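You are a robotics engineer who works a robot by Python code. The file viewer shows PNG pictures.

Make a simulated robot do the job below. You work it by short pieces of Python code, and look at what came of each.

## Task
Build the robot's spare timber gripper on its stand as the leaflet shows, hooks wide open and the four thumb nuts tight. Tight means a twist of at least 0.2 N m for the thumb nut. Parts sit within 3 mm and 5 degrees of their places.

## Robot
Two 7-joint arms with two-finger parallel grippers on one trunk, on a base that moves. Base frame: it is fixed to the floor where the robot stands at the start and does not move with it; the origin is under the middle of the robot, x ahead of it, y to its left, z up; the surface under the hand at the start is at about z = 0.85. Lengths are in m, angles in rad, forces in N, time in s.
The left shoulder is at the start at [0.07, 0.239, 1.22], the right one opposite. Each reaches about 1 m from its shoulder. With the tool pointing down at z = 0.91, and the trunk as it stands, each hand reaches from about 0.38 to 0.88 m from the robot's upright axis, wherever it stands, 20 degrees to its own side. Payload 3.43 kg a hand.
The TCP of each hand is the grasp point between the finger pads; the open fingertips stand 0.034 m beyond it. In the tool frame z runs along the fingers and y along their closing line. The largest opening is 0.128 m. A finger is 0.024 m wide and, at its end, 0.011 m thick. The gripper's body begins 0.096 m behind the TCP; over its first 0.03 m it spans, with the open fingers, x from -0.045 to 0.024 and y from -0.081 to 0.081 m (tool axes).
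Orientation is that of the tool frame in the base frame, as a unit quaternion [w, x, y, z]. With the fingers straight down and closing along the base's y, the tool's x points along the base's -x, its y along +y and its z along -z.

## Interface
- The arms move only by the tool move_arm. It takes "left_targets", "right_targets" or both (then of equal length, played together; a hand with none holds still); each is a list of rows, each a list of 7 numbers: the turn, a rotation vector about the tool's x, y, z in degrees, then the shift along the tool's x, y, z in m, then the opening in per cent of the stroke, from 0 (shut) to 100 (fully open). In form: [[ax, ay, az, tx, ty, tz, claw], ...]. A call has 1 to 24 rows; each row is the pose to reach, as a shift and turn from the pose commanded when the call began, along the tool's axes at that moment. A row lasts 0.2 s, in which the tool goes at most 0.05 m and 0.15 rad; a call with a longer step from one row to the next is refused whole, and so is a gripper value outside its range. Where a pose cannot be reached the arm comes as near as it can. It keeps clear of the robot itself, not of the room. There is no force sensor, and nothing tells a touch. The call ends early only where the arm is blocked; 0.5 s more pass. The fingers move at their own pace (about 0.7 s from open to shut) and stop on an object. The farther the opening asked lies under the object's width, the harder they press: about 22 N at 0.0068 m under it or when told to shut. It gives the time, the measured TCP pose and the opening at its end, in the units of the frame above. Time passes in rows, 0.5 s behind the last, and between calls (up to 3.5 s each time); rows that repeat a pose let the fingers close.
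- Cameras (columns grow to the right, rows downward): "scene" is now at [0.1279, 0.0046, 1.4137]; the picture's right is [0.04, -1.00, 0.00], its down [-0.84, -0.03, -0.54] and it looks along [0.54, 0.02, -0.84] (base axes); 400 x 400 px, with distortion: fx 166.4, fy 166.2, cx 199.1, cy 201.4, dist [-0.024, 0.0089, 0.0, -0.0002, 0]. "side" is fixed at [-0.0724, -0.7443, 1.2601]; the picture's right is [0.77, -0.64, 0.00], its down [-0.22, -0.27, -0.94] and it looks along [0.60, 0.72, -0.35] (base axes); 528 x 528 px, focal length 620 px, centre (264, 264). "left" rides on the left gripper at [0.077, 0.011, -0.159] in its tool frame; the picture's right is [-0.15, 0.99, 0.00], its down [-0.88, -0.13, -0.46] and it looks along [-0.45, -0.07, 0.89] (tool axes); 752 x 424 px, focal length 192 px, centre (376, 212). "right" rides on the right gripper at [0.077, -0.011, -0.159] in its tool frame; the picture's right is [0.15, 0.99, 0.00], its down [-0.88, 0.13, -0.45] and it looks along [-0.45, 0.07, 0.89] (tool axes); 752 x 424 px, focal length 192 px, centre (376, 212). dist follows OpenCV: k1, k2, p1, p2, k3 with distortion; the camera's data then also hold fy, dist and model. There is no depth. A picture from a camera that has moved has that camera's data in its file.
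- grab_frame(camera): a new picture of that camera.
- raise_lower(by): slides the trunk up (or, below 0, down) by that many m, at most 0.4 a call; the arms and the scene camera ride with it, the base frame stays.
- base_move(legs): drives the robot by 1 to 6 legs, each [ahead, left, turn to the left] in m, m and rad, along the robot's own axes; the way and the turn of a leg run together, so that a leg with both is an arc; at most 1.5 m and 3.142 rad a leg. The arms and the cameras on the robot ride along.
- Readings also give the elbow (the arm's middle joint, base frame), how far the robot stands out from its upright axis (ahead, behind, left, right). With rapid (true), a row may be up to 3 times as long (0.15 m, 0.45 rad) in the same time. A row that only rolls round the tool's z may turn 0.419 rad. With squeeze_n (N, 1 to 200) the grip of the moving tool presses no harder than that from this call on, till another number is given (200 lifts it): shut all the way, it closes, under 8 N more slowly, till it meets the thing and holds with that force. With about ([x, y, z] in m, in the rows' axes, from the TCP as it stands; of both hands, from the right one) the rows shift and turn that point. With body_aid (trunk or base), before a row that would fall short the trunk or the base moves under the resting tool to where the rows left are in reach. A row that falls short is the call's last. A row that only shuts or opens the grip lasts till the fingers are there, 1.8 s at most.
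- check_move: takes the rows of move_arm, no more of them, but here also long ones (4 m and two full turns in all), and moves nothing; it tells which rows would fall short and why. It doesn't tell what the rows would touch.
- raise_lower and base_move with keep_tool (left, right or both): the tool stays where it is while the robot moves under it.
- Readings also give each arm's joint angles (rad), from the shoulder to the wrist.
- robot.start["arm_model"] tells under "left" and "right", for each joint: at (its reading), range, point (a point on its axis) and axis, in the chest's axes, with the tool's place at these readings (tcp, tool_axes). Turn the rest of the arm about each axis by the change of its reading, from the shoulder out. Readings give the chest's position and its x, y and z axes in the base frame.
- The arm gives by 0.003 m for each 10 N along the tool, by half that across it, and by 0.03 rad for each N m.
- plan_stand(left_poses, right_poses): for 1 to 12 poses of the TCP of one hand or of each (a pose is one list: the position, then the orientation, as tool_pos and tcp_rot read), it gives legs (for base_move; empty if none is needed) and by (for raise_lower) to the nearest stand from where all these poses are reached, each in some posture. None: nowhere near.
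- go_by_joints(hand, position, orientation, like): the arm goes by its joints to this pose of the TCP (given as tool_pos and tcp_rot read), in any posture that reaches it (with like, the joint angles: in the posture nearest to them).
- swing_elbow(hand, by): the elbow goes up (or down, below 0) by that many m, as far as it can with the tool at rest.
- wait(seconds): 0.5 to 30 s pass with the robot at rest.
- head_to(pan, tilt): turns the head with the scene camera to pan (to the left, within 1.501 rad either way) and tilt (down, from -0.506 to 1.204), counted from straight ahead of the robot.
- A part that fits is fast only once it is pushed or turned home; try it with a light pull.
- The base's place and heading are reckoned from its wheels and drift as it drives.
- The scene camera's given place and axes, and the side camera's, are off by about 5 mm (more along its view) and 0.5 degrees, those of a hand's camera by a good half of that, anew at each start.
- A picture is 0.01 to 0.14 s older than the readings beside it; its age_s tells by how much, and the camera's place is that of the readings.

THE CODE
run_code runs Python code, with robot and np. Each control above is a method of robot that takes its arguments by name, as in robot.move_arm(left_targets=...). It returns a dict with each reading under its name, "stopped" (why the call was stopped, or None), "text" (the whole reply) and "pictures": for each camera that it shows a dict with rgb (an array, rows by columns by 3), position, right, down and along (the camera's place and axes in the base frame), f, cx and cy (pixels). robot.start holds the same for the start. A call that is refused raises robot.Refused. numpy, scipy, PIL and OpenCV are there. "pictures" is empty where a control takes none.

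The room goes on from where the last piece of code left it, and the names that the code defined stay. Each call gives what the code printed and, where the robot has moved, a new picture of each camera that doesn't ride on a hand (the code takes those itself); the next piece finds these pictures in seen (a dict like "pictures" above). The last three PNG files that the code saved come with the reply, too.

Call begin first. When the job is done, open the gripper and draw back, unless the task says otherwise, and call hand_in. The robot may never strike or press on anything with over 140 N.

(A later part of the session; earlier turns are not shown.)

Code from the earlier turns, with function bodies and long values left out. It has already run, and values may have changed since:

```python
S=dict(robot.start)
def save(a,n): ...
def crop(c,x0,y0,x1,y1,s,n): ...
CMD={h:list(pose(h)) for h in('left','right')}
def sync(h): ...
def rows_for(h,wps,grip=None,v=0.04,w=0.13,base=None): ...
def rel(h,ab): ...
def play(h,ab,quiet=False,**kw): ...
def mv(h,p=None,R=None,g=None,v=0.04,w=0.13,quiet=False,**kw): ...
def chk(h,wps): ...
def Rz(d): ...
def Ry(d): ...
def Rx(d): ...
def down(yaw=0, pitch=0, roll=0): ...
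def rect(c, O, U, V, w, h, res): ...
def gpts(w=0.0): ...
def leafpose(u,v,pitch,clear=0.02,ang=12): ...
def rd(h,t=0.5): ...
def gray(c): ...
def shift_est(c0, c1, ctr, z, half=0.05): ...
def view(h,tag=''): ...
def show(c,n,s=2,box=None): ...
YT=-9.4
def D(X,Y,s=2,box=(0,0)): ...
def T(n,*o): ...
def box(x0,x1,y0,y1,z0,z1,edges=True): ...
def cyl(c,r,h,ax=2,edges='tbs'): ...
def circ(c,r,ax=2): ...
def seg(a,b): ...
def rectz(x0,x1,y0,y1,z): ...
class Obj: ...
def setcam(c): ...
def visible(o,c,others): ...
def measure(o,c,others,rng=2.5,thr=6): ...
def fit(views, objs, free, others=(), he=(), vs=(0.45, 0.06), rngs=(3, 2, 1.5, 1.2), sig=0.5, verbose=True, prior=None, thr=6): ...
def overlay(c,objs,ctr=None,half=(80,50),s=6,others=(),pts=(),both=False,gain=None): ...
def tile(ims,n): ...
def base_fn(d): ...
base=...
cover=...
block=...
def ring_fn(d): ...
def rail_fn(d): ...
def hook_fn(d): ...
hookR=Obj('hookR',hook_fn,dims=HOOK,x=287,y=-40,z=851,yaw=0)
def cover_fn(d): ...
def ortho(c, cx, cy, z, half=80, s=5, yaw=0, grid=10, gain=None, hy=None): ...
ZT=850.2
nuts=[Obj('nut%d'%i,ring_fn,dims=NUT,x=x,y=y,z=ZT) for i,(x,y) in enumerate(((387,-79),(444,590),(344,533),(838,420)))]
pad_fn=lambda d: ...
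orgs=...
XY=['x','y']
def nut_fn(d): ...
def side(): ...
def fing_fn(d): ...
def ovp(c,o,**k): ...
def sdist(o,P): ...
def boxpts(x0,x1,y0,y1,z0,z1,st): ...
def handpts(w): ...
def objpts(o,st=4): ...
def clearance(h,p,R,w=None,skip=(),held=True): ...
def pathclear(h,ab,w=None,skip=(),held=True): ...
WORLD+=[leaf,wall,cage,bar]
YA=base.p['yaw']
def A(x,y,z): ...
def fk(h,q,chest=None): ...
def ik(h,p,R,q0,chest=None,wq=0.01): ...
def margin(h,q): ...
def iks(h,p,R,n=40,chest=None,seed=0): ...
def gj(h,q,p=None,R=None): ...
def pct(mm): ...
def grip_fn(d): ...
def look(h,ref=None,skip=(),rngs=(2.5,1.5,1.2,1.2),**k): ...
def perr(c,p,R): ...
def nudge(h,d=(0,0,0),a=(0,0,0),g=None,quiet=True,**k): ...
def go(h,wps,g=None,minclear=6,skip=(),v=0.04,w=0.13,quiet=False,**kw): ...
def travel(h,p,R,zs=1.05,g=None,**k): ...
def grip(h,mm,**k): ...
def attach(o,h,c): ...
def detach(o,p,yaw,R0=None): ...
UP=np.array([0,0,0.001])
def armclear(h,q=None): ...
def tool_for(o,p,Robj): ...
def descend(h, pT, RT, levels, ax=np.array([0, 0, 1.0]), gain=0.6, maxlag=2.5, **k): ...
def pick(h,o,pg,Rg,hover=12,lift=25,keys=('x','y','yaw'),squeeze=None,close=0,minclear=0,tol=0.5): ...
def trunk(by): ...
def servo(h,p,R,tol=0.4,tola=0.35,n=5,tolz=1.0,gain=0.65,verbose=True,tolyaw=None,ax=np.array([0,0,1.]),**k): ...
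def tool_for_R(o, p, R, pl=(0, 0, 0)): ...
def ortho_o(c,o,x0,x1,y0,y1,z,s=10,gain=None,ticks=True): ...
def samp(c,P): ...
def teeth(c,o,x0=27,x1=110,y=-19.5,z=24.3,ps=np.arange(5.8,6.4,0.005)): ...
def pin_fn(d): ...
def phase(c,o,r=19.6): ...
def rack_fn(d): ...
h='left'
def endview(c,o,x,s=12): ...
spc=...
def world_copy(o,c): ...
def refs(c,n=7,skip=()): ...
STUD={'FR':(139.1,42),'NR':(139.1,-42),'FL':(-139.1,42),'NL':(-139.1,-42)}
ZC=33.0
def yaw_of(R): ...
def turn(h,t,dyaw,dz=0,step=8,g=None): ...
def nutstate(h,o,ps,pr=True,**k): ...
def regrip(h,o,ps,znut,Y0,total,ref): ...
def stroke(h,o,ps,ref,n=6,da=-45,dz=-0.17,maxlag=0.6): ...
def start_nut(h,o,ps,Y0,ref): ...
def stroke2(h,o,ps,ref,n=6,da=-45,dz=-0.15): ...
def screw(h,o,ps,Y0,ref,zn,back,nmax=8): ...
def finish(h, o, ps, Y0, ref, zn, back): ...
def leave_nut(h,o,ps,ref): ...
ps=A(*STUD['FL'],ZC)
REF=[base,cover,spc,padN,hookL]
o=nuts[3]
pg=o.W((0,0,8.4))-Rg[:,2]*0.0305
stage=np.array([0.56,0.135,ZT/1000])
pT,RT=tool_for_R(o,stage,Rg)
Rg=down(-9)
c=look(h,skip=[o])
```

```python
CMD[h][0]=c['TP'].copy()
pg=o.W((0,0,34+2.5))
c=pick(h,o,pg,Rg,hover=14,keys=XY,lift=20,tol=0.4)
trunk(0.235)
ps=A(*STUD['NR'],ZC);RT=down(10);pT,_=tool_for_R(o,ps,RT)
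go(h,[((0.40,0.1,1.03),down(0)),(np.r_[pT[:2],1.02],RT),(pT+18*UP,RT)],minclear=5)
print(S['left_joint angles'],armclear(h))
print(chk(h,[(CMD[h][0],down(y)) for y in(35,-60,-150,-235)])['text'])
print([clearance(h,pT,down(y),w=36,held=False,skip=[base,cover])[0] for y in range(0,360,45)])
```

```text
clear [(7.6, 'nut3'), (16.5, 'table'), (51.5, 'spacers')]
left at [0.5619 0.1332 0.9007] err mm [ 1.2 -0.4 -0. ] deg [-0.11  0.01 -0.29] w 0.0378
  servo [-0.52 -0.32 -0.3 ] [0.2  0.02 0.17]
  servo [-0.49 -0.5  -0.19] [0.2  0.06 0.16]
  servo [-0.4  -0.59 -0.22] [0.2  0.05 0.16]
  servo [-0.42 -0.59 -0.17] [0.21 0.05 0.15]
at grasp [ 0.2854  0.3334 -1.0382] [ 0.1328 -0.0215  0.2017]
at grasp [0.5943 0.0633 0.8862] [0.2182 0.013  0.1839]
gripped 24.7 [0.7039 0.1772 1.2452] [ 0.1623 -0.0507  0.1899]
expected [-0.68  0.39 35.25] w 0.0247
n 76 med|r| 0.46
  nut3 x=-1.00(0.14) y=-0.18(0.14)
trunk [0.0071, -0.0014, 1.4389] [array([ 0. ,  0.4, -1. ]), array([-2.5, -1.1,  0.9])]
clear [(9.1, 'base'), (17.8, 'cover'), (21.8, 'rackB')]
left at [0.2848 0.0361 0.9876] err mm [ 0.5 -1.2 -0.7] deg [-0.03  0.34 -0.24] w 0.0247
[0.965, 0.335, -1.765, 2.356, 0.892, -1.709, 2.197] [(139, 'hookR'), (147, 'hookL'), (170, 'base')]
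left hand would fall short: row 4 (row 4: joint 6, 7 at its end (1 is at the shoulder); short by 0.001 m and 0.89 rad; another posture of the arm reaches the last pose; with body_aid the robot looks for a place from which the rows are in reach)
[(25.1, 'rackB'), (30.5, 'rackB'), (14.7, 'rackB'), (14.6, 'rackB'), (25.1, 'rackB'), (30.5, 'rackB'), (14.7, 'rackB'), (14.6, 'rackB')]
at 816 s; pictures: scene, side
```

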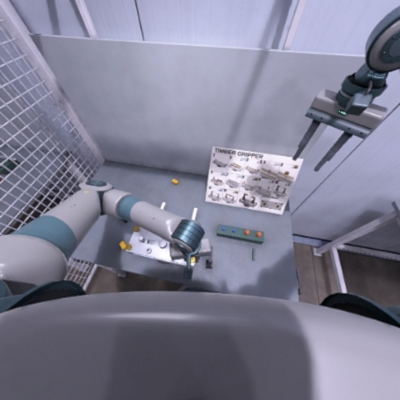

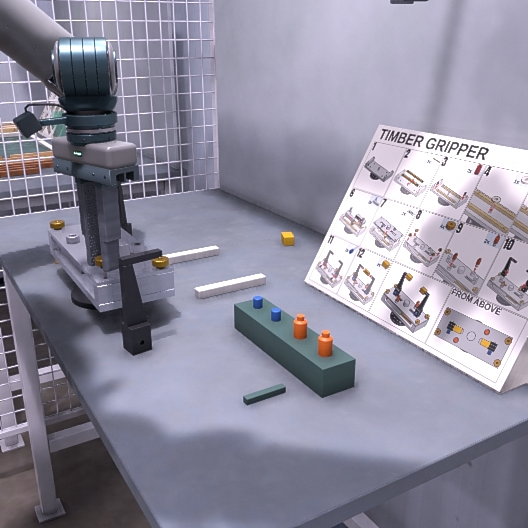

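```python
o.p.update(x=-0.85,y=-0.1)
Y0=15;REF=[base,cover,spc,block,hookR]
c,z=start_nut(h,o,ps,Y0,REF)
print(S['left_joint angles'])
assert z<7.5
c,L,tight,back=stroke2(h,o,ps,REF,dz=-0.1);zn=L[-2:,0].mean()-0.1
print(S['left_joint angles'],armclear(h))
assert zn<z-0.3
zn,back,tight=screw(h,o,ps,Y0,REF,zn,back)
k=0
while not tight and k<3:
    regrip(h,o,ps,0.5,Y0,back,REF)
    c,L,tight,back=stroke2(h,o,ps,REF,dz=-0.12);k+=1
print(zn,back,tight)
L=finish(h,o,ps,Y0,REF,0.5,back)
```

```text
servo [ 0.03 -0.3  -1.98] [-0.03  0.13  0.05]
  servo [ 0.93 -1.27 -0.26] [-0.04  0.14  0.08]
  servo [ 0.18 -0.39 -0.31] [-0.04  0.12  0.07]
  servo [ 0.02 -0.33 -0.37] [-0.02  0.15  0.07]
  aim 11.5 at 11.56 lag 0.06 lat [ 0.09 -0.18  0.  ] ang [-0.07  0.18  0.05] w 0.0247
  aim 10.0 at 10.49 lag 0.49 lat [-0.84  0.26  0.  ] ang [-0.06  0.11  0.04] w 0.0247
  aim 8.5 at 10.23 lag 1.73 lat [-0.54  0.41  0.  ] ang [-0.09  0.11  0.06] w 0.0247
  aim 7.0 at 7.61 lag 0.61 lat [0.13 0.39 0.  ] ang [-0.05  0.16  0.03] w 0.0247
  aim 5.5 at 5.79 lag 0.29 lat [0.15 0.25 0.  ] ang [-0.12  0.17  0.05] w 0.0247
  aim 4.0 at 5.09 lag 1.09 lat [-0.02 -0.19  0.  ] ang [-0.05  0.14  0.05] w 0.0247
  aim 2.5 at 5.11 lag 2.61 lat [-0.03 -0.17  0.  ] ang [-0.07  0.13  0.07] w 0.0247
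  lagging
[0.935, 0.344, -1.768, 2.337, 0.853, -1.707, 2.267]
 z [4.77 4.83 4.39 4.35 4.5  4.13] lag [0.18 0.01 0.37 0.21 0.09 0.19] w [24.7 24.7 24.5 24.5 24.5 24.5] lat 0.4 j7 -2.03
[1.417, 0.103, -2.286, 2.328, 0.913, -1.194, -2.032] [(126, 'hookR'), (156, 'base'), (166, 'cover')]
regrip: nut seen off [0.22 0.41] in hand [-0.5  -0.27 36.39] w 24.5
 z [3.83 3.81 4.02 3.51 3.8  3.2 ] lag [ 0.18 -0.15 -0.08 -0.25 -0.01  0.22] w [24.5 24.5 24.5 24.5 24.5 24.5] lat 0.6 j7 -2.02
regrip: nut seen off [0.27 0.3 ] in hand [-0.5  -0.16 36.49] w 24.9
 z [3.32 2.94 3.1  2.77 2.84 2.4 ] lag [-0.14 -0.13  0.04 -0.04  0.23 -0.15] w [24.8 24.8 24.8 24.8 24.8 24.8] lat 0.8 j7 -2.02
regrip: nut seen off [0.36 0.22] in hand [-0.27 -0.37 36.42] w 24.5
 z [2.26 2.07 1.96 1.61 1.78 1.21] lag [-0.07 -0.18  0.11  0.01  0.15 -0.11] w [24.5 24.5 24.5 24.5 24.5 24.5] lat 0.7 j7 -2.03
regrip: nut seen off [0.24 0.29] in hand [ 0.2  -0.42 36.89] w 24.2
 z [ 0.81  0.55  0.76  0.44  0.46 -0.2 ] lag [ 0.1  -0.17 -0.01  0.1  -0.09  0.07] w [24.2 24.1 24.1 24.1 24.1 24.1] lat 0.6 j7 -2.03
regrip: nut seen off [0.3  0.25] in hand [-0.13 -0.36 37.41] w 24.299999999999997
 z [ 0.28  0.11  0.33 -0.13  0.79] lag [0.02 0.1  0.32 0.27 0.62] w [24.2 23.6 23.6 24.8 23.3] lat 0.9 j7 -1.24
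0.3 225 True
regrip: nut seen off [0.19 0.25] in hand [ 0.08 -0.3  35.83] w 23.599999999999998
finish z [ 0.29  0.34  0.23  0.25  0.08  0.35 -0.13  0.19  0.58  0.55] 
 lag [1.01 0.39 0.44 0.26 0.45 0.26 0.76 0.59 0.53 0.25] 
 w [23.6 23.4 24.8 24.9 25.  24.2 23.7 23.8 24.6 24.9]
at 933 s; pictures: scene, side
```

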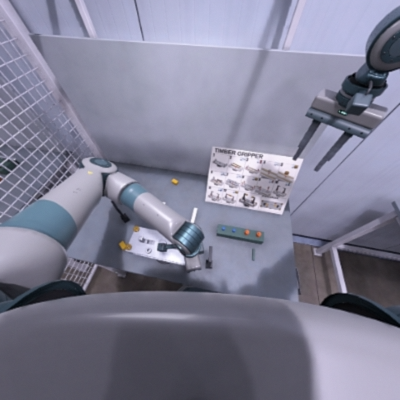

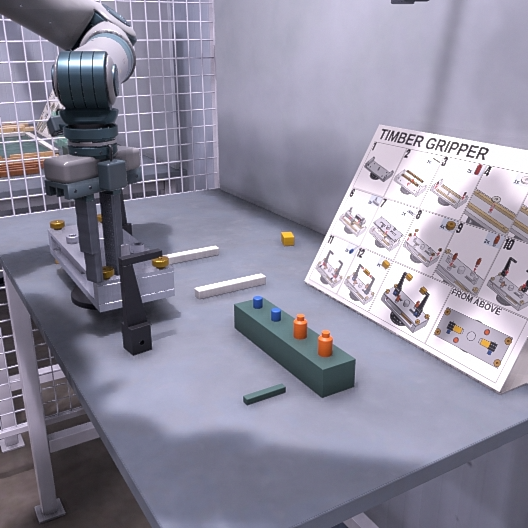

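```python
c,sd=leave_nut(h,o,ps,REF)
save(overlay(sd,[],A(0,0,40),(75,55),8),'c.png')
go('left',[((0.33,0.07,1.05),None),((0.5,0.25,1.12),down(-40)),((0.58,0.40,1.25),down(YT))]);print(armclear('left'))
h='right';sync(h);o=orgs[0]
Rg=down(YA);pg=o.W((0,0,34+3))
go(h,[((0.46,-0.24,1.1),down(-70)),(pg+55*UP,Rg)],g=pct(32));print(armclear(h),S['right_joint angles'],clearance(h,pg,Rg)[:4])
c=look(h,skip=[o]);fit([c],[o],{o:XY},others=WORLD,vs=None,rngs=(2,1.5,1.2))
pg=o.W((0,0,34+3))
c=pick(h,o,pg,Rg,hover=24,keys=XY,lift=8,tol=0.5)
nudge(h,(0,0,32),v=0.01);c=look(h);sd=side()
save(overlay(c,[o],c['TP']+c['TR']@[0.0,0,0.035],(30,30),12,both=True),'a.png')
save(overlay(sd,[world_copy(o,c)],o.T(c)[0],(30,40),10,both=True),'b.png')
```

```text
n 154 med|r| 0.22
  nut3 x=285.28(0.11) y=37.31(0.13) z=935.93(0.13)
[139.0495 -42.0313  33.8395]
clear [(19.1, 'rackB'), (34.7, 'nut3'), (38.7, 'base')]
left at [0.5808 0.4    1.2488] err mm [ 0.8  0.  -1.2] deg [ 0.13  0.22 -0.  ] w 0.0359
[(83, 'cage'), (254, 'wall'), (396, 'hookL')]
clear [(29.6, 'org0'), (49.2, 'org1'), (57.9, 'block')]
right at [ 0.4365 -0.2119  0.9789] err mm [ 2.  -1.1 -1.7] deg [-0.17 -0.15  0.27] w 0.0321
[(209, 'hookR'), (220, 'block'), (246, 'leaf')] [1.124, 0.822, -1.705, 2.168, -2.098, 1.379, 0.007] [(2.9, 'block'), (7.5, 'org0'), (37.2, 'org1'), (41.4, 'table')]
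n 72 med|r| 0.34
  org0 x=434.44(0.16) y=-209.94(0.17)
clear [(8.9, 'org0'), (26.9, 'block'), (38.2, 'org1')]
right at [ 0.4368 -0.2125  0.9492] err mm [ 2.4 -2.6 -0.4] deg [-0.34 -0.14  0.27] w 0.0321
  servo [-1.81  1.96  1.05] [ 0.3   0.14 -0.13]
  servo [ 0.32 -0.31 -0.6 ] [ 0.3   0.26 -0.12]
at grasp [ 0.9275  0.7867 -1.0075] [ 0.3503  0.3155 -0.1103]
at grasp [0.2397 0.4573 0.1177] [ 0.2471  0.269  -0.1309]
gripped 16.8 [ 0.1723 -0.0877 -0.4036] [ 0.2974  0.1625 -0.1256]
expected [ 0.12  0.05 37.4 ] w 0.0168
n 62 med|r| 0.27
  org0 x=-0.38(0.17) y=0.33(0.15)
at 948 s; pictures: scene, side, c.png, a.png, b.png
```

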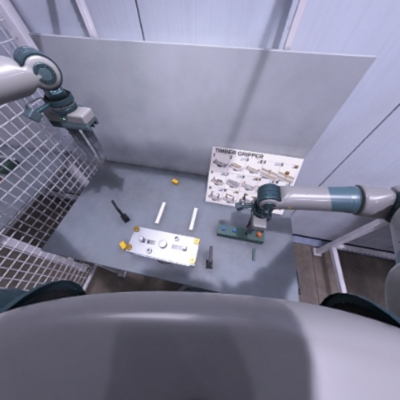

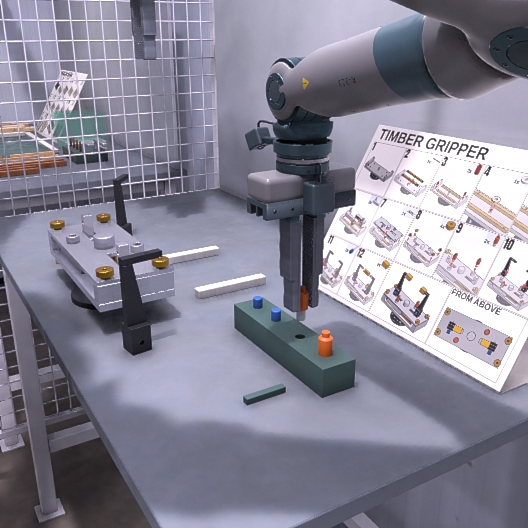

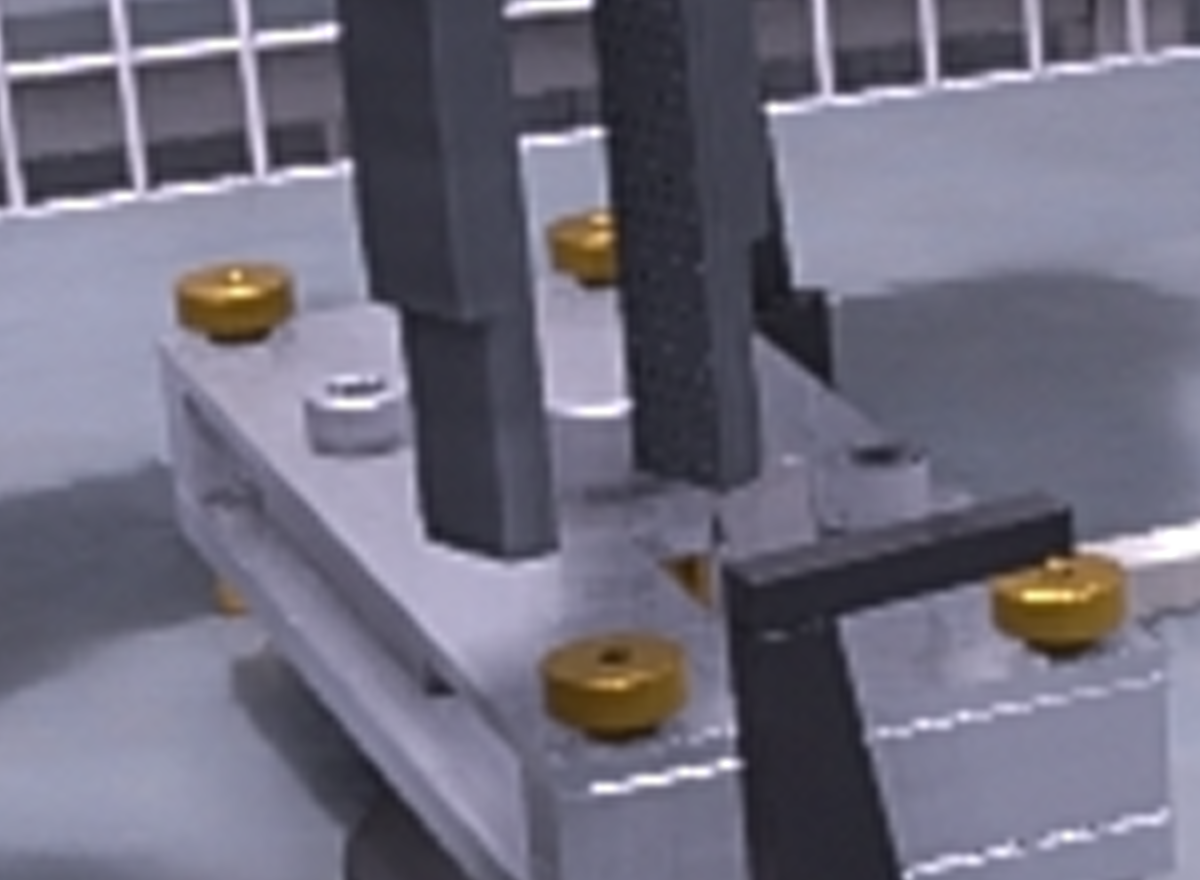

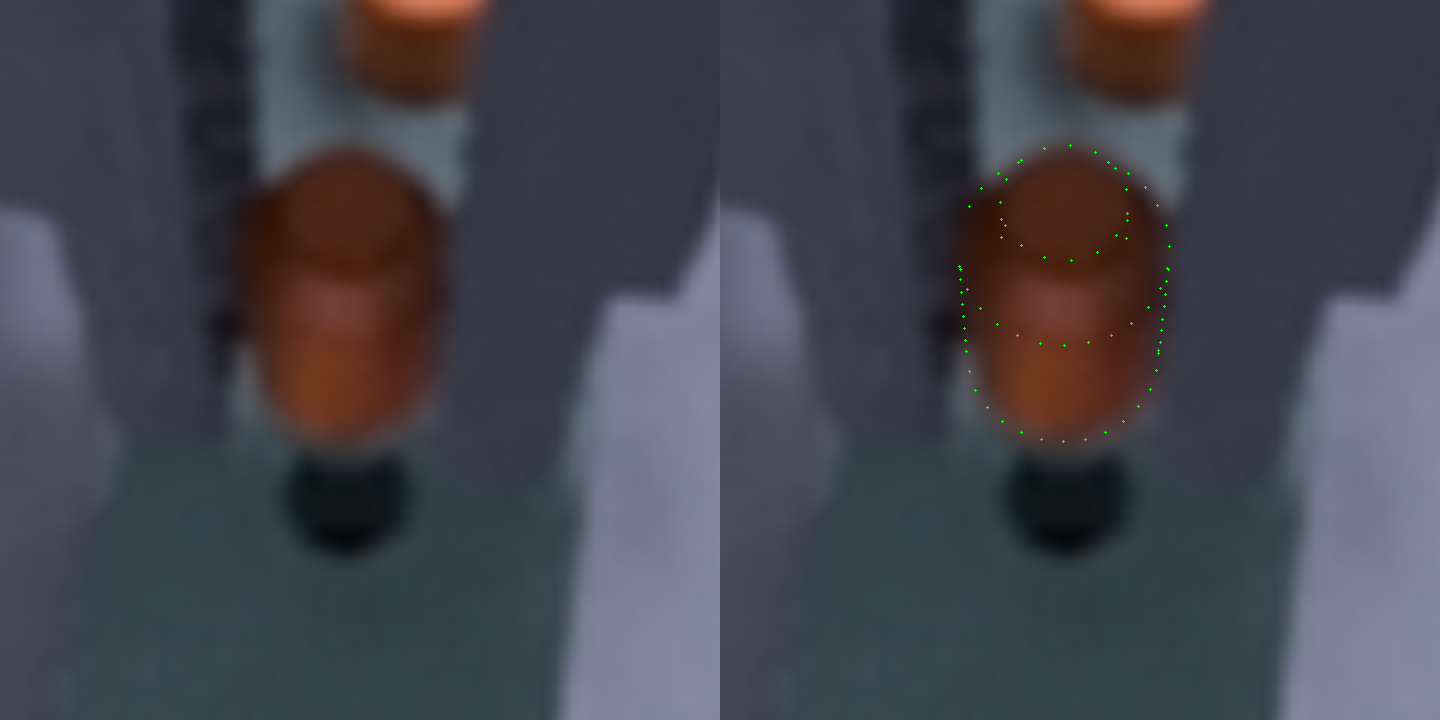

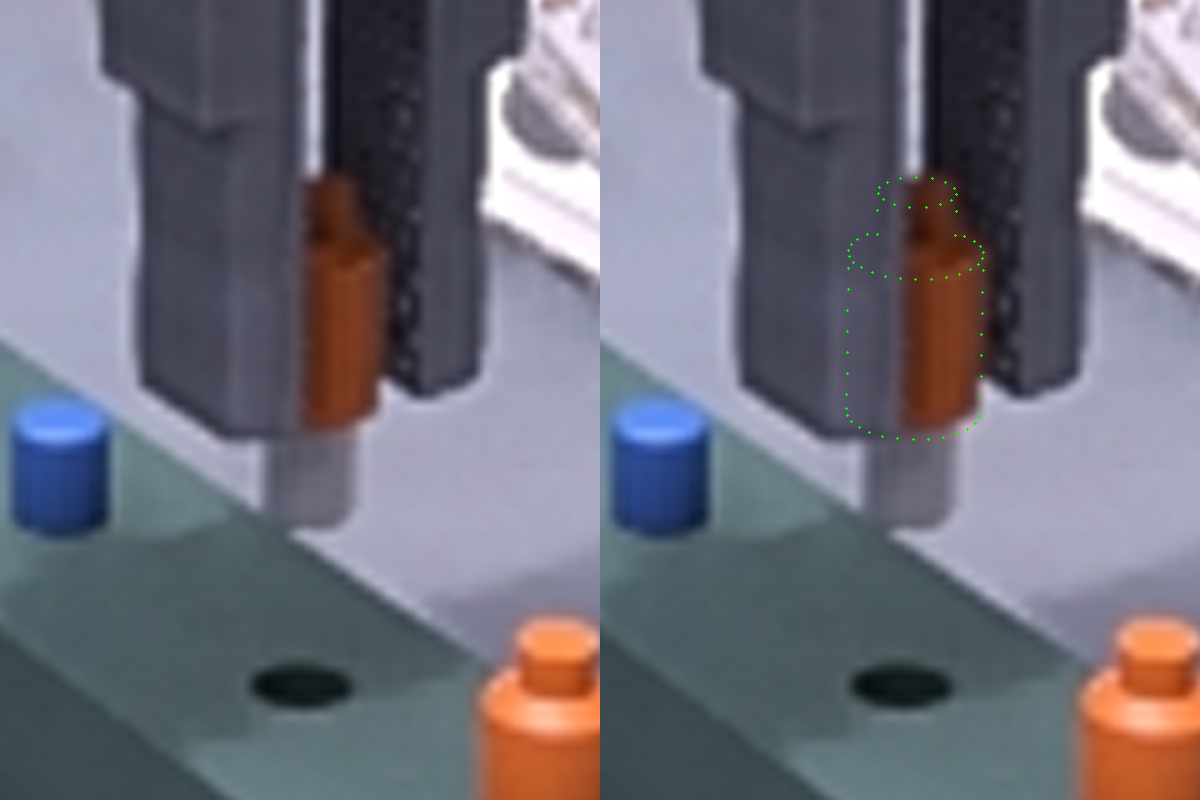

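```python
import inspect
o=orgs[0]
import dis
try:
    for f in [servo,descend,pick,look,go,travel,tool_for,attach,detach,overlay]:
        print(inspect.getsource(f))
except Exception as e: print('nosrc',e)
c=look('right',skip=[orgs[0]])
o=orgs[0]
save(overlay(c,[o],o.T(c)[0] if False else None,(70,60),6,both=True,others=WORLD),'a.png')
save(c['rgb'],'b.png')
```

```text
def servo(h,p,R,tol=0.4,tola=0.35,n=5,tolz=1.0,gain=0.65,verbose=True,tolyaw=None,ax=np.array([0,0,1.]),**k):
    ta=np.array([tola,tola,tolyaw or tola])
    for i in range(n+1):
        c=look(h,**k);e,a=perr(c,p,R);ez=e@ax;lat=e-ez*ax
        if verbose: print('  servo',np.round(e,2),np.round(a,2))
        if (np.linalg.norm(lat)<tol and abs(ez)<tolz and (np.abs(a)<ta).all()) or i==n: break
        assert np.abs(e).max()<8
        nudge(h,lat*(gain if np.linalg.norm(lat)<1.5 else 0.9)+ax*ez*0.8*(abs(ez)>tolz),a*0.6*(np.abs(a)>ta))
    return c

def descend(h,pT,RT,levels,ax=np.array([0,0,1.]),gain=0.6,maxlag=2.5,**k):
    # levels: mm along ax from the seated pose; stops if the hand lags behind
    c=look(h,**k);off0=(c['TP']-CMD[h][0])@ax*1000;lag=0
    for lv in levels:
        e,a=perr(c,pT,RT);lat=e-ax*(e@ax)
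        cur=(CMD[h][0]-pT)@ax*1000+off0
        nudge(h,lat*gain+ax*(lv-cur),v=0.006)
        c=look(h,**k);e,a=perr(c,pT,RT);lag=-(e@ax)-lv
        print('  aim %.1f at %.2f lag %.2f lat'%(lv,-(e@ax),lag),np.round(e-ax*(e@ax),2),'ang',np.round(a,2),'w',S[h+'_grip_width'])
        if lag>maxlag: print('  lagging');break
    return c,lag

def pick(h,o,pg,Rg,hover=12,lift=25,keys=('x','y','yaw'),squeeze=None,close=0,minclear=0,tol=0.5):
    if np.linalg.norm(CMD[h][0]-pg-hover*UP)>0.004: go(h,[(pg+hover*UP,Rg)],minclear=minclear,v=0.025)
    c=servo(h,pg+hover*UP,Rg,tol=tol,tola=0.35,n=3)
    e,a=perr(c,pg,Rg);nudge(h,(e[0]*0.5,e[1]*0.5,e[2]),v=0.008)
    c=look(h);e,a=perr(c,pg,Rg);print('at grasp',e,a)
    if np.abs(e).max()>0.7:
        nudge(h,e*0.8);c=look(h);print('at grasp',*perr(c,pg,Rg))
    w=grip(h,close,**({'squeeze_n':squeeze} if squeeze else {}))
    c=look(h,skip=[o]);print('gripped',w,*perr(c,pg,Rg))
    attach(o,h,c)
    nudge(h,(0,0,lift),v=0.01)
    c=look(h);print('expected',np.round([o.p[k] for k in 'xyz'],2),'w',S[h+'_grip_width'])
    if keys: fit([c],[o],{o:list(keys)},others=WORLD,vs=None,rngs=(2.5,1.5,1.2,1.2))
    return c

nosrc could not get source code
at 948 s; pictures: b.png
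```

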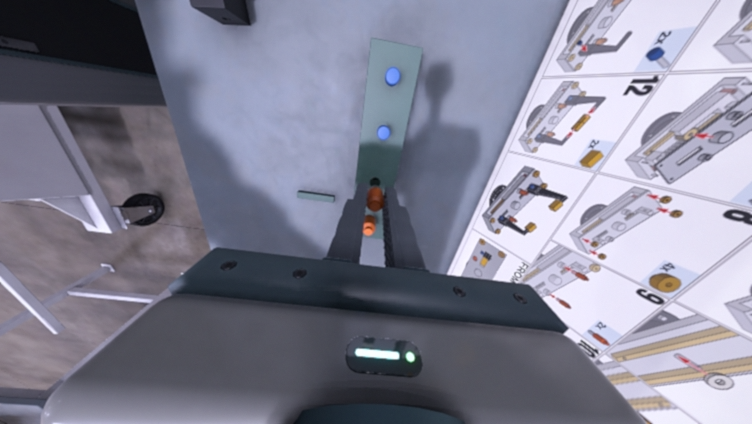

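```python
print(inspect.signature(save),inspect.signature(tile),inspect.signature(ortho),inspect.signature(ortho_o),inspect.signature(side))
r=overlay(c,[o],None,(40,40),8,both=True,others=WORLD);print(type(r),getattr(r,'shape',None))
save(r,'a1.png')
import os;print(os.getcwd(),sorted(os.listdir('.'))[:100])
```

```text
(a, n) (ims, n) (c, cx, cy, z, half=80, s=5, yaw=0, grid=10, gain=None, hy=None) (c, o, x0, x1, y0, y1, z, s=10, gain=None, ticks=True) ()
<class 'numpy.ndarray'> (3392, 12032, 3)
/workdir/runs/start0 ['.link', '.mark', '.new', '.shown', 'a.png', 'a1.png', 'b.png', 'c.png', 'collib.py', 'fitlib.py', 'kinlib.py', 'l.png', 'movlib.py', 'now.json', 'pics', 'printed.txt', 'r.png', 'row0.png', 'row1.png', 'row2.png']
at 948 s; pictures: none, as the robot has not moved
```

View /workdir/runs/start0/row2.png

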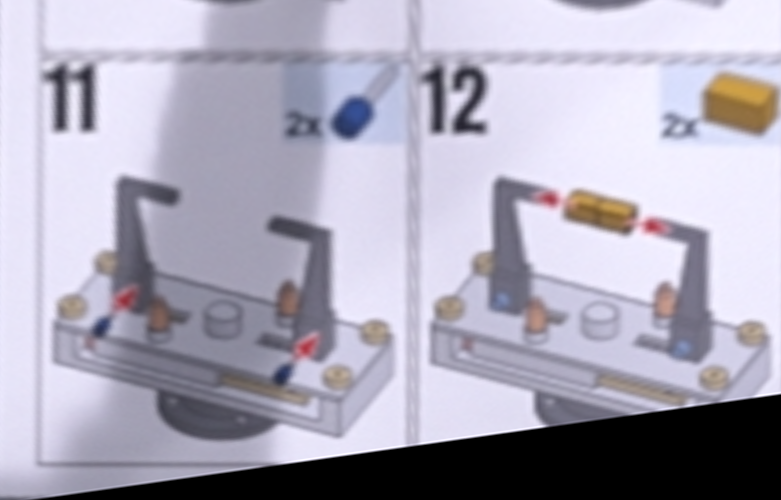

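View /workdir/runs/start0/row1.png

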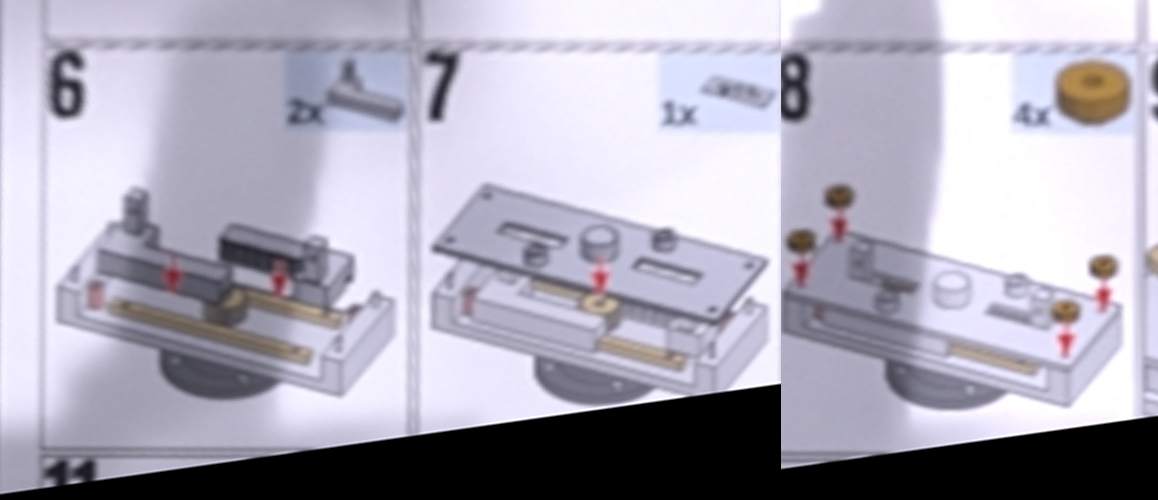

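View /workdir/runs/start0/fitlib.py

```text
     1	
     2	from scipy.ndimage import map_coordinates, gaussian_filter
     3	EX,EY,EZ=np.eye(3)
     4	def box(x0,x1,y0,y1,z0,z1,edges=True): return ('box',np.array([x0,y0,z0],float),np.array([x1,y1,z1],float),edges)
     5	def cyl(c,r,h,ax=2,edges='tbs'): return ('cyl',np.array(c,float),r,h,ax,edges)
     6	def circ(c,r,ax=2): return ('circ',np.array(c,float),r,ax)
     7	def seg(a,b): return ('seg',np.array(a,float),np.array(b,float))
     8	def rectz(x0,x1,y0,y1,z): 
     9	    P=[(x0,y0,z),(x1,y0,z),(x1,y1,z),(x0,y1,z)];return [seg(P[i],P[(i+1)%4]) for i in range(4)]
    10	class Obj:
    11	    # sizes in mm; pose x,y,z (mm), yaw, rx, ry (deg); frame: 'w' world or hand name
    12	    def __init__(s,name,fn,frame='w',dims=None,**p):
    13	        s.name=name;s.fn=fn;s.frame=frame;s.p=dict(x=0,y=0,z=0,yaw=0,rx=0,ry=0);s.p.update(p);s.d=dims if dims is not None else {};s.ns={};s.R0=np.eye(3)
    14	    def get(s,k): return s.p[k] if k in s.p else s.d[k]
    15	    def set(s,k,v):
    16	        if k in s.p: s.p[k]=v
    17	        else: s.d[k]=v
    18	    def local(s):
    19	        p=s.p;return np.array([p['x'],p['y'],p['z']])/1000,s.R0@Ro.from_euler('ZYX',[p['yaw'],p['ry'],p['rx']],degrees=True).as_matrix()
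    20	    def T(s,c=None):
    21	        t,R=s.local()
    22	        if s.frame!='w': return c['TP']+c['TR']@t,c['TR']@R
    23	        return t,R
    24	    def W(s,P,c=None):
    25	        t,R=s.T(c);return t+np.asarray(P,float)/1000@R.T
    26	    def L(s,P,c=None):
    27	        t,R=s.T(c);return (np.asarray(P,float)-t)@R*1000
    28	    def prims(s): return s.fn(type('D',(),s.d))
    29	    def samples(s,c):
    30	        cam=s.L(c['position'],c);P=[];Tn=[]
    31	        def sg(key,a,b):
    32	            if key not in s.ns: s.ns[key]=int(np.clip(np.linalg.norm(b-a)/3,2,30))
    33	            n=s.ns[key];t=(np.arange(n)+0.75)/(n+0.5);P.append(a+(b-a)*t[:,None]);Tn.append(np.tile((b-a)/(np.linalg.norm(b-a)+1e-9),(n,1)))
    34	        def ci(key,cc,r,ax):
    35	            if key not in s.ns: s.ns[key]=int(np.clip(r*2*np.pi/2,12,40))
    36	            n=s.ns[key];a=np.arange(n)*2*np.pi/n;u=np.eye(3)[(ax+1)%3];v=np.eye(3)[(ax+2)%3]
    37	            P.append(cc+r*(np.cos(a)[:,None]*u+np.sin(a)[:,None]*v));Tn.append(-np.sin(a)[:,None]*u+np.cos(a)[:,None]*v)
    38	        for i,pr in enumerate(s.prims()):
    39	            if pr[0]=='seg': sg(i,pr[1],pr[2])
    40	            elif pr[0]=='circ': ci(i,pr[1],pr[2],pr[3])
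    41	            elif pr[0]=='box' and pr[3]:
    42	                B=np.array([pr[1],pr[2]])
    43	                for ax in range(3):
    44	                    for j in(0,1):
    45	                        for k in(0,1):
    46	                            if pr[3]=='nb' and ((ax==0 and k==0) or (ax==1 and j==0)): continue
    47	                            a=np.zeros(3);a[(ax+1)%3]=B[j,(ax+1)%3];a[(ax+2)%3]=B[k,(ax+2)%3];b=a.copy();a[ax]=B[0,ax];b[ax]=B[1,ax];sg((i,ax,j,k),a,b)
    48	            elif pr[0]=='cyl':
    49	                _,cc,r,h,ax,e=pr;A=np.eye(3)[ax]
    50	                if 'b' in e: ci((i,0),cc,r,ax)
    51	                if 't' in e: ci((i,1),cc+h*A,r,ax)
    52	                if 's' in e:
    53	                    d=cam-cc;d=d-A*(d@A);n=np.linalg.norm(d)+1e-9;d/=n;ca=min(r/n,0.999);sa=np.sqrt(1-ca*ca);o=np.cross(A,d)
    54	                    for k in(-1,1): q=cc+r*(ca*d+k*sa*o);sg((i,2,k),q,q+h*A)
    55	        if not P: return np.zeros((0,3)),np.zeros((0,3))
    56	        t,R=s.T(c);return t+np.vstack(P)/1000@R.T,np.vstack(Tn)@R.T
    57	    def hides(s,P,c,grow=-0.25):
    58	        o=s.L(P,c);d=s.L(c['position'],c)-o;hit=np.zeros(len(P),bool);d[np.abs(d)<1e-9]=1e-9
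    59	        for pr in s.prims():
    60	            if pr[0]=='box':
    61	                lo=np.minimum(pr[1],pr[2])-grow;hi=np.maximum(pr[1],pr[2])+grow
    62	                a=(lo-o)/d;b=(hi-o)/d;t0=np.minimum(a,b).max(1);t1=np.maximum(a,b).min(1)
    63	                hit|=(t1>np.maximum(t0,0))&(t0<1)
    64	            elif pr[0]=='cyl':
    65	                _,cc,r,h,ax,e=pr;oo=o-cc;ix=[(ax+1)%3,(ax+2)%3]
    66	                A=(d[:,ix]**2).sum(1);B=(oo[:,ix]*d[:,ix]).sum(1);C=(oo[:,ix]**2).sum(1)-(r+grow)**2;di=B*B-A*C;ok=di>0;sq=np.sqrt(np.maximum(di,0))
    67	                a=(-grow-oo[:,ax])/d[:,ax];b=(h+grow-oo[:,ax])/d[:,ax]
    68	                t0=np.maximum((-B-sq)/A,np.minimum(a,b));t1=np.minimum((-B+sq)/A,np.maximum(a,b))
    69	                hit|=ok&(t1>np.maximum(t0,0))&(t0<1)
    70	        return hit
    71	def grip_fn(d):
    72	    w=d.w/2
    73	    return [box(-13,13,w,w+12,-10,34.5,0),box(-13,13,-w-12,-w,-10,34.5,0),box(-14,14,w,w+22,-96,-5,0),box(-14,14,-w-22,-w,-96,-5,0),box(-45,27,-88,88,-200,-94,0)]
    74	GRIP=Obj('grip',grip_fn,'hand',dict(w=128))
    75	def setcam(c):
    76	    # camera pose from tool pose estimate, per-view correction, calibrated hand-eye
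    77	    if c.get('h'):
    78	        h=c['h']
    79	        if 'TP0' not in c:
    80	            Rc=np.stack([c['right'],c['down'],c['along']],1);Rt=Ro.from_matrix(Rc@HEG[h][1].T).as_matrix()
    81	            c['TR0']=Rt;c['TP0']=0.5*(c['tp']+c['position']-Rt@HEG[h][0]);c['dv']=np.zeros(6)
    82	        dv=c['dv'];c['TP']=c['TP0']+dv[:3]/1000;c['TR']=Ro.from_rotvec(np.radians(dv[3:])).as_matrix()@c['TR0']
    83	        e=HEC[h];c['position']=c['TP']+c['TR']@(HEG[h][0]+e[:3]/1000);Rc=c['TR']@Ro.from_rotvec(np.radians(e[3:6])).as_matrix()@HEG[h][1]
    84	        c['cx'],c['cy']=375.5,211.5;c['f']=192.1*(1+e[6]/100)
    85	    else:
    86	        if 'P0' not in c: c['P0']=np.array(c['position']);c['R0']=Ro.from_matrix(np.stack([c['right'],c['down'],c['along']],1)).as_matrix();c['dv']=np.zeros(6)
    87	        dv=c['dv'];c['position']=c['P0']+dv[:3]/1000;Rc=Ro.from_rotvec(np.radians(dv[3:])).as_matrix()@c['R0']
    88	    c['right'],c['down'],c['along']=Rc.T
    89	def visible(o,c,others):
    90	    P,Tn=o.samples(c)
    91	    if len(P)==0: return P,Tn,np.zeros((0,2)),np.zeros(0,bool)
    92	    uv=proj(c,P);H,W=c['rgb'].shape[:2]
    93	    ok=((P-c['position'])@c['along']>0.02)&(uv[:,0]>4)&(uv[:,0]<W-5)&(uv[:,1]>4)&(uv[:,1]<H-5)
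    94	    if ok.any():
    95	        if c.get('h'): GRIP.d['w']=c['w']*1000;ok&=~GRIP.hides(P,c,grow=1.0 if o.frame=='w' else -0.5)
    96	        for q in set(others)|{o}:
    97	            if q.frame=='w' or q.frame==c.get('h'): ok&=~q.hides(P,c,-0.25)
    98	    return P,Tn,uv,ok
    99	def measure(o,c,others,rng=2.5,thr=6):
   100	    P,Tn,uv,ok=visible(o,c,others);idx=np.nonzero(ok)[0]
   101	    if len(idx)==0: return None
   102	    uv=uv[idx];t=proj(c,P[idx]+Tn[idx]*1e-4)-uv;t/=np.linalg.norm(t,axis=1)[:,None]+1e-12;n=np.stack([-t[:,1],t[:,0]],1)
   103	    if 'lin' not in c: c['lin']=c['rgb'].astype(np.float32)
   104	    ss=np.arange(-rng-0.5,rng+0.51,0.25);prof=0
   105	    for k in(-0.7,0,0.7):
   106	        Q=(uv[:,None]+ss[None,:,None]*n[:,None]+k*t[:,None]).astype(np.float32)
   107	        prof=prof+cv2.remap(c['lin'],Q[...,0],Q[...,1],cv2.INTER_CUBIC)/3
   108	    g=np.sqrt(((prof[:,4:]-prof[:,:-4])**2).mean(2));s2=ss[2:-2]
   109	    pk=np.zeros_like(g,bool);pk[:,1:-1]=(g[:,1:-1]>=g[:,2:])&(g[:,1:-1]>=g[:,:-2])
   110	    sc=np.where(pk,np.sqrt(g)*np.exp(-0.5*(s2/(0.7*rng))**2),0);j=sc.argmax(1);ii=np.arange(len(idx));j=np.clip(j,1,len(s2)-2)
   111	    a,b,cc=g[ii,j-1],g[ii,j],g[ii,j+1];off=s2[j]+0.25*np.clip(0.5*(a-cc)/(a-2*b+cc-1e-9),-1,1)
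   112	    good=(sc[ii,j]>0)&(b>thr);wt=np.minimum(b/25,1)
   113	    return dict(idx=idx[good],n=n[good],m=(uv+off[:,None]*n)[good],wt=wt[good])
   114	def fit(views,objs,free,others=(),he=(),vs=(0.45,0.06),rngs=(3,2,1.5,1.2),sig=0.5,verbose=True,prior=None,thr=6):
   115	    # free: {obj:[keys]}; vs: sd of each view's pose (mm,deg) or None
   116	    var=[];seenv={}
   117	    for o,ks in free.items():
   118	        for k in ks:
   119	            key=(id(o.p) if k in o.p else id(o.d),k)
   120	            if key not in seenv: seenv[key]=len(var);var.append(('o',o,k))
   121	    for h in he:
   122	        for i in range(7): var.append(('h',h,i))
   123	    if vs:
   124	        for c in views:
   125	            for i in range(6): var.append(('v',c,i))
   126	    def getv(v): return v[1].get(v[2]) if v[0]=='o' else HEC[v[1]][v[2]] if v[0]=='h' else v[1]['dv'][v[2]]
   127	    def setv(v,x):
   128	        if v[0]=='o': v[1].set(v[2],x)
   129	        elif v[0]=='h': HEC[v[1]][v[2]]=x
   130	        else: v[1]['dv'][v[2]]=x
   131	    for c in views: setcam(c)
   132	    x0=np.array([getv(v) if v[0]=='o' else 0 for v in var],float)
   133	    sd=np.array([(prior or {}).get(v[2],5.) if v[0]=='o' else (4,4,4,.5,.5,.5,.1)[v[2]] if v[0]=='h' else (vs[v[2]//3] if v[1].get('h') else (6,0.6)[v[2]//3]) for v in var])
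   134	    allo=list(objs)+list(others)
   135	    for rng in rngs:
   136	        Hs=np.diag(1/sd**2);gr=(np.array([getv(v) for v in var])-x0)/sd**2;st=[]
   137	        for c in views:
   138	            for o in objs:
   139	                if o.frame not in('w',c.get('h')) or (hasattr(o,'only') and c.get('i') not in o.only): continue
   140	                M=measure(o,c,allo,rng,thr)
   141	                if M is None or len(M['idx'])<3: continue
   142	                def res(): return ((proj(c,o.samples(c)[0][M['idx']])-M['m'])*M['n']).sum(1)
   143	                r=res();J=[];ids=[]
   144	                for i,v in enumerate(var):
   145	                    if (v[0]=='o' and (v[1] is o or (v[1].d is o.d and v[2] in o.d))) or (v[0]=='h' and v[1]==c.get('h')) or (v[0]=='v' and v[1] is c):
   146	                        x=getv(v);setv(v,x+0.01)
   147	                        if v[0]!='o': setcam(c)
   148	                        J.append((res()-r)/0.01);ids.append(i);setv(v,x)
   149	                        if v[0]!='o': setcam(c)
   150	                st.append(r)
   151	                if not ids: continue
   152	                J=np.array(J).T;w=M['wt']/(1+(r/(0.3*rng))**2)/sig**2
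   153	                Hs[np.ix_(ids,ids)]+=J.T@(J*w[:,None]);gr[ids]+=J.T@(w*r)
   154	        dx=-np.linalg.solve(Hs,gr)
   155	        for v,d in zip(var,dx): setv(v,getv(v)+d)
   156	        for c in views: setcam(c)
   157	    C=np.sqrt(np.diag(np.linalg.inv(Hs)));r=np.concatenate(st) if st else np.zeros(1)
   158	    if verbose:
   159	        print('n',len(r),'med|r| %.2f'%np.median(np.abs(r)))
   160	        for o in free: print(' ',o.name,' '.join('%s=%.2f(%.2f)'%(v[2],getv(v),C[i]) for i,v in enumerate(var) if v[0]=='o' and v[1] is o))
   161	        for h in he: print(' ',h,HEC[h],np.array([C[i] for i,v in enumerate(var) if v[0]=='h' and v[1]==h]))
   162	def overlay(c,objs,ctr=None,half=(80,50),s=6,others=(),pts=(),both=False,gain=None):
   163	    setcam(c);H,W=c['rgb'].shape[:2]
   164	    if ctr is None: x0,y0,x1,y1=0,0,W,H
   165	    else:
   166	        u,v=proj(c,ctr) if len(ctr)==3 else ctr;x0,y0=int(u-half[0]),int(v-half[1]);x1,y1=x0+2*half[0],y0+2*half[1]
   167	    M=np.array([[1/s,0,x0+0.5/s-0.5],[0,1/s,y0+0.5/s-0.5]])
   168	    im=cv2.warpAffine(c['rgb'],M,((x1-x0)*s,(y1-y0)*s),flags=cv2.INTER_CUBIC|cv2.WARP_INVERSE_MAP)
   169	    if gain: im=(255*(im/255.)**gain).astype(np.uint8)
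   170	    raw=im.copy();cols=[(0,255,0),(255,0,255),(0,255,255),(255,0,0),(255,128,0),(0,0,255)]
   171	    f=lambda q:(int(round((q[0]-x0+0.5)*s-0.5)),int(round((q[1]-y0+0.5)*s-0.5)))
   172	    for k,o in enumerate(objs):
   173	        if o.frame not in('w',c.get('h')): continue
   174	        P,Tn,uv,ok=visible(o,c,list(objs)+list(others))
   175	        for q in uv[ok]: cv2.circle(im,f(q),1,cols[k%6],-1)
   176	    for p in pts: cv2.drawMarker(im,f(proj(c,p)),(255,0,0),cv2.MARKER_CROSS,9,1)
   177	    if c.get('h'): im=im[::-1,::-1];raw=raw[::-1,::-1]
   178	    return np.hstack([raw,im]) if both else np.ascontiguousarray(im)
   179	def tile(ims,n):
   180	    ims=list(ims)
   181	    while len(ims)%n: ims.append(ims[0]*0)
   182	    return np.vstack([np.hstack(ims[i:i+n]) for i in range(0,len(ims),n)])
   183	
```

```python
o=orgs[0]
im1=overlay(c,[o],o.W((0,0,10),c),(30,35),8,both=True,others=WORLD,pts=[o.W((0,0,-13),c)])
save(im1,'a.png')
print(o.prims())
print(cover.p,cover.d); print(cover.prims())
for sgn in (1,-1): print(A(50*sgn,38*sgn,44.3))
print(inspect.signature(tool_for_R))
```

```text
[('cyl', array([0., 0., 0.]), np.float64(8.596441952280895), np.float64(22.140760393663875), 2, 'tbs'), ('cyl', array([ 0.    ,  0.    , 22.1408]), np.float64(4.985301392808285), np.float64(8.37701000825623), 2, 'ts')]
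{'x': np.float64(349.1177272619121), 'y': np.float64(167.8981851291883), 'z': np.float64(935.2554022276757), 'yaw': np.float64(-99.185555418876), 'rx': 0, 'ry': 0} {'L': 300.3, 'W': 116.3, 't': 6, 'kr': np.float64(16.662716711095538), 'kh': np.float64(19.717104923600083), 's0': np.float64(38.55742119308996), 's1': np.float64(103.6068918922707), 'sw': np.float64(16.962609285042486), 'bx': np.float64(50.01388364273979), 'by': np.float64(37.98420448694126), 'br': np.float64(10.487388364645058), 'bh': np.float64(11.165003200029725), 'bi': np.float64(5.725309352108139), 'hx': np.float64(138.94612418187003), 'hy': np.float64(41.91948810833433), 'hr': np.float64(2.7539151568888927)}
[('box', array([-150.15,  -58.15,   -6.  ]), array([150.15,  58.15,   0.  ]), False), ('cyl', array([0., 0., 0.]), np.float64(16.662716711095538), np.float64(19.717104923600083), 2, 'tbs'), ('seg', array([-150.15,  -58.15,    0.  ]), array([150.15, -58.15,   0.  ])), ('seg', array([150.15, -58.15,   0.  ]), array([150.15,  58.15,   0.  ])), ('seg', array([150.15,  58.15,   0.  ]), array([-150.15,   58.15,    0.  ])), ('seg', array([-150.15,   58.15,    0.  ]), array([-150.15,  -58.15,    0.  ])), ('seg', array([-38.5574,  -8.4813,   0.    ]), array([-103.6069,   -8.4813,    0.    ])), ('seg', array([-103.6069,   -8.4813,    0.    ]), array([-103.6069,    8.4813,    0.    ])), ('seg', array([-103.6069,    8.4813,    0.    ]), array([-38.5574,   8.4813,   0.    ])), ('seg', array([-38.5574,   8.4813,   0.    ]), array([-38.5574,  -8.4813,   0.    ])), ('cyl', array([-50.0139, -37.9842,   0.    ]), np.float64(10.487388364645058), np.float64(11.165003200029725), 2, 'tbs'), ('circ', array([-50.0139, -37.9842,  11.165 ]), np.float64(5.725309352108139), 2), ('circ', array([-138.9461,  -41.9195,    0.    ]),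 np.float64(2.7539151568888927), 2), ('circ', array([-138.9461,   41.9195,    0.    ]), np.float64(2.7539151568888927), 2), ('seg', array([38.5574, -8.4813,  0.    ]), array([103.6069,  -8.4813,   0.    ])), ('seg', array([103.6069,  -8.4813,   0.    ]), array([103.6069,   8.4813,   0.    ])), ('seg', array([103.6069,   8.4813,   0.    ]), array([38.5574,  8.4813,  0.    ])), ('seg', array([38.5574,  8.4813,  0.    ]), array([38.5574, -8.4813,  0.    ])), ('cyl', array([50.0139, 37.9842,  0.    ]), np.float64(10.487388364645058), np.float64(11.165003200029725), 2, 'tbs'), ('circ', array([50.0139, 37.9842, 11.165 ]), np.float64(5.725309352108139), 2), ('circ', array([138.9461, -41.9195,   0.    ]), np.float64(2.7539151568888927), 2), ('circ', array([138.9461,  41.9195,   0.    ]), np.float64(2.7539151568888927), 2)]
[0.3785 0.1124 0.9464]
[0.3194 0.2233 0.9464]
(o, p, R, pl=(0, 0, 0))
at 948 s; pictures: a.png
```

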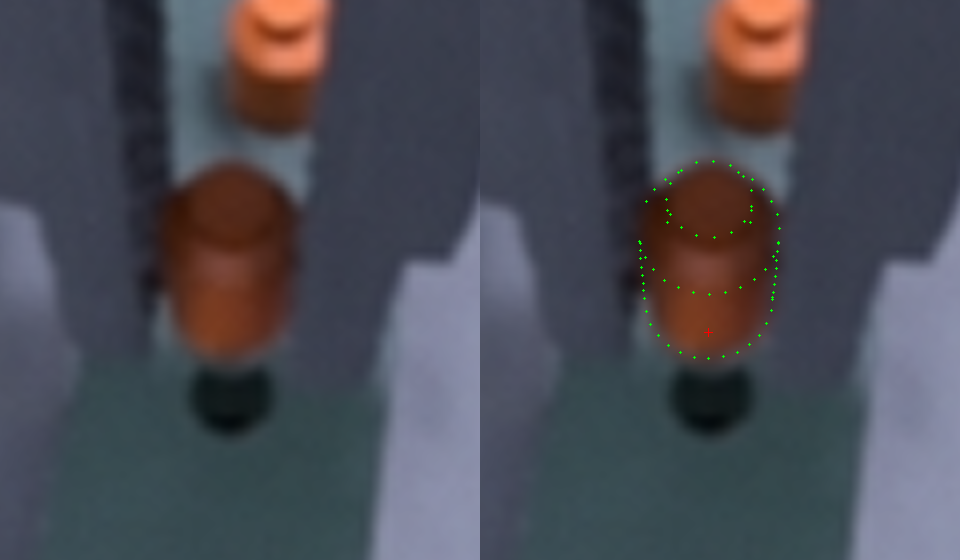

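```python
o=orgs[0];h='right'
seat=A(50,38,44.3)
pT,RT=tool_for_R(o,seat,down(YA));print(pT)
travel(h,pT+30*UP,RT,zs=1.06)
REFR=[base,cover,spc,block,hookR]
c=servo(h,pT+22*UP,RT,tol=0.4,n=0,ref=REFR)
```

```text
[0.3782 0.1129 0.9838]
clear [(29.9, 'cover'), (30.6, 'rackB'), (47.1, 'org1')]
right at [0.3794 0.1116 1.0135] err mm [ 1.2 -1.3 -0.3] deg [-0.16  0.01  0.1 ] w 0.0168
  servo [-0.77  1.68 -7.12] [ 0.09  0.07 -0.17]
at 952 s; pictures: scene, side
```

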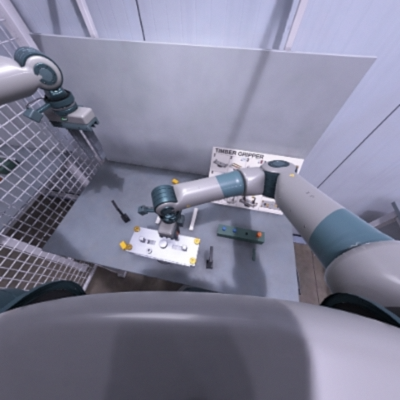

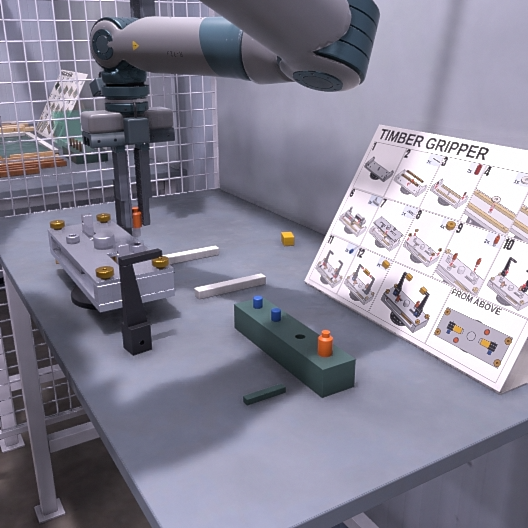

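```python
nudge(h,(-0.7,1.5,-8))
c=servo(h,pT+20*UP,RT,tol=0.35,n=4,ref=REFR)
fit([c],[o],{o:['x','y']},others=WORLD,vs=None,rngs=(2,1.5,1.2))
im1=overlay(c,[o,cover],o.W((0,0,-5),c),(30,35),8,both=True,others=WORLD,pts=[o.W((0,0,-13),c),seat])
save(im1,'a.png')
s=side()
save(overlay(s,[cover,world_copy(o,c)],o.W((0,0,-5),c),(30,30),9,both=True,others=WORLD,pts=[o.W((0,0,-13),c),seat]),'b.png')
```

```text
servo [-0.38  0.66 -1.78] [ 0.08  0.04 -0.19]
  servo [-0.36 -0.19 -0.74] [ 0.13 -0.02 -0.16]
  servo [-0.25 -0.39 -0.74] [ 0.1  -0.01 -0.17]
  servo [ 0.44 -0.1   0.26] [ 0.12  0.05 -0.24]
  servo [ 0.65 -0.16  0.27] [ 0.11  0.05 -0.25]
n 48 med|r| 0.35
  org0 x=-0.26(0.18) y=0.10(0.16)
at 954 s; pictures: scene, side, a.png, b.png
```

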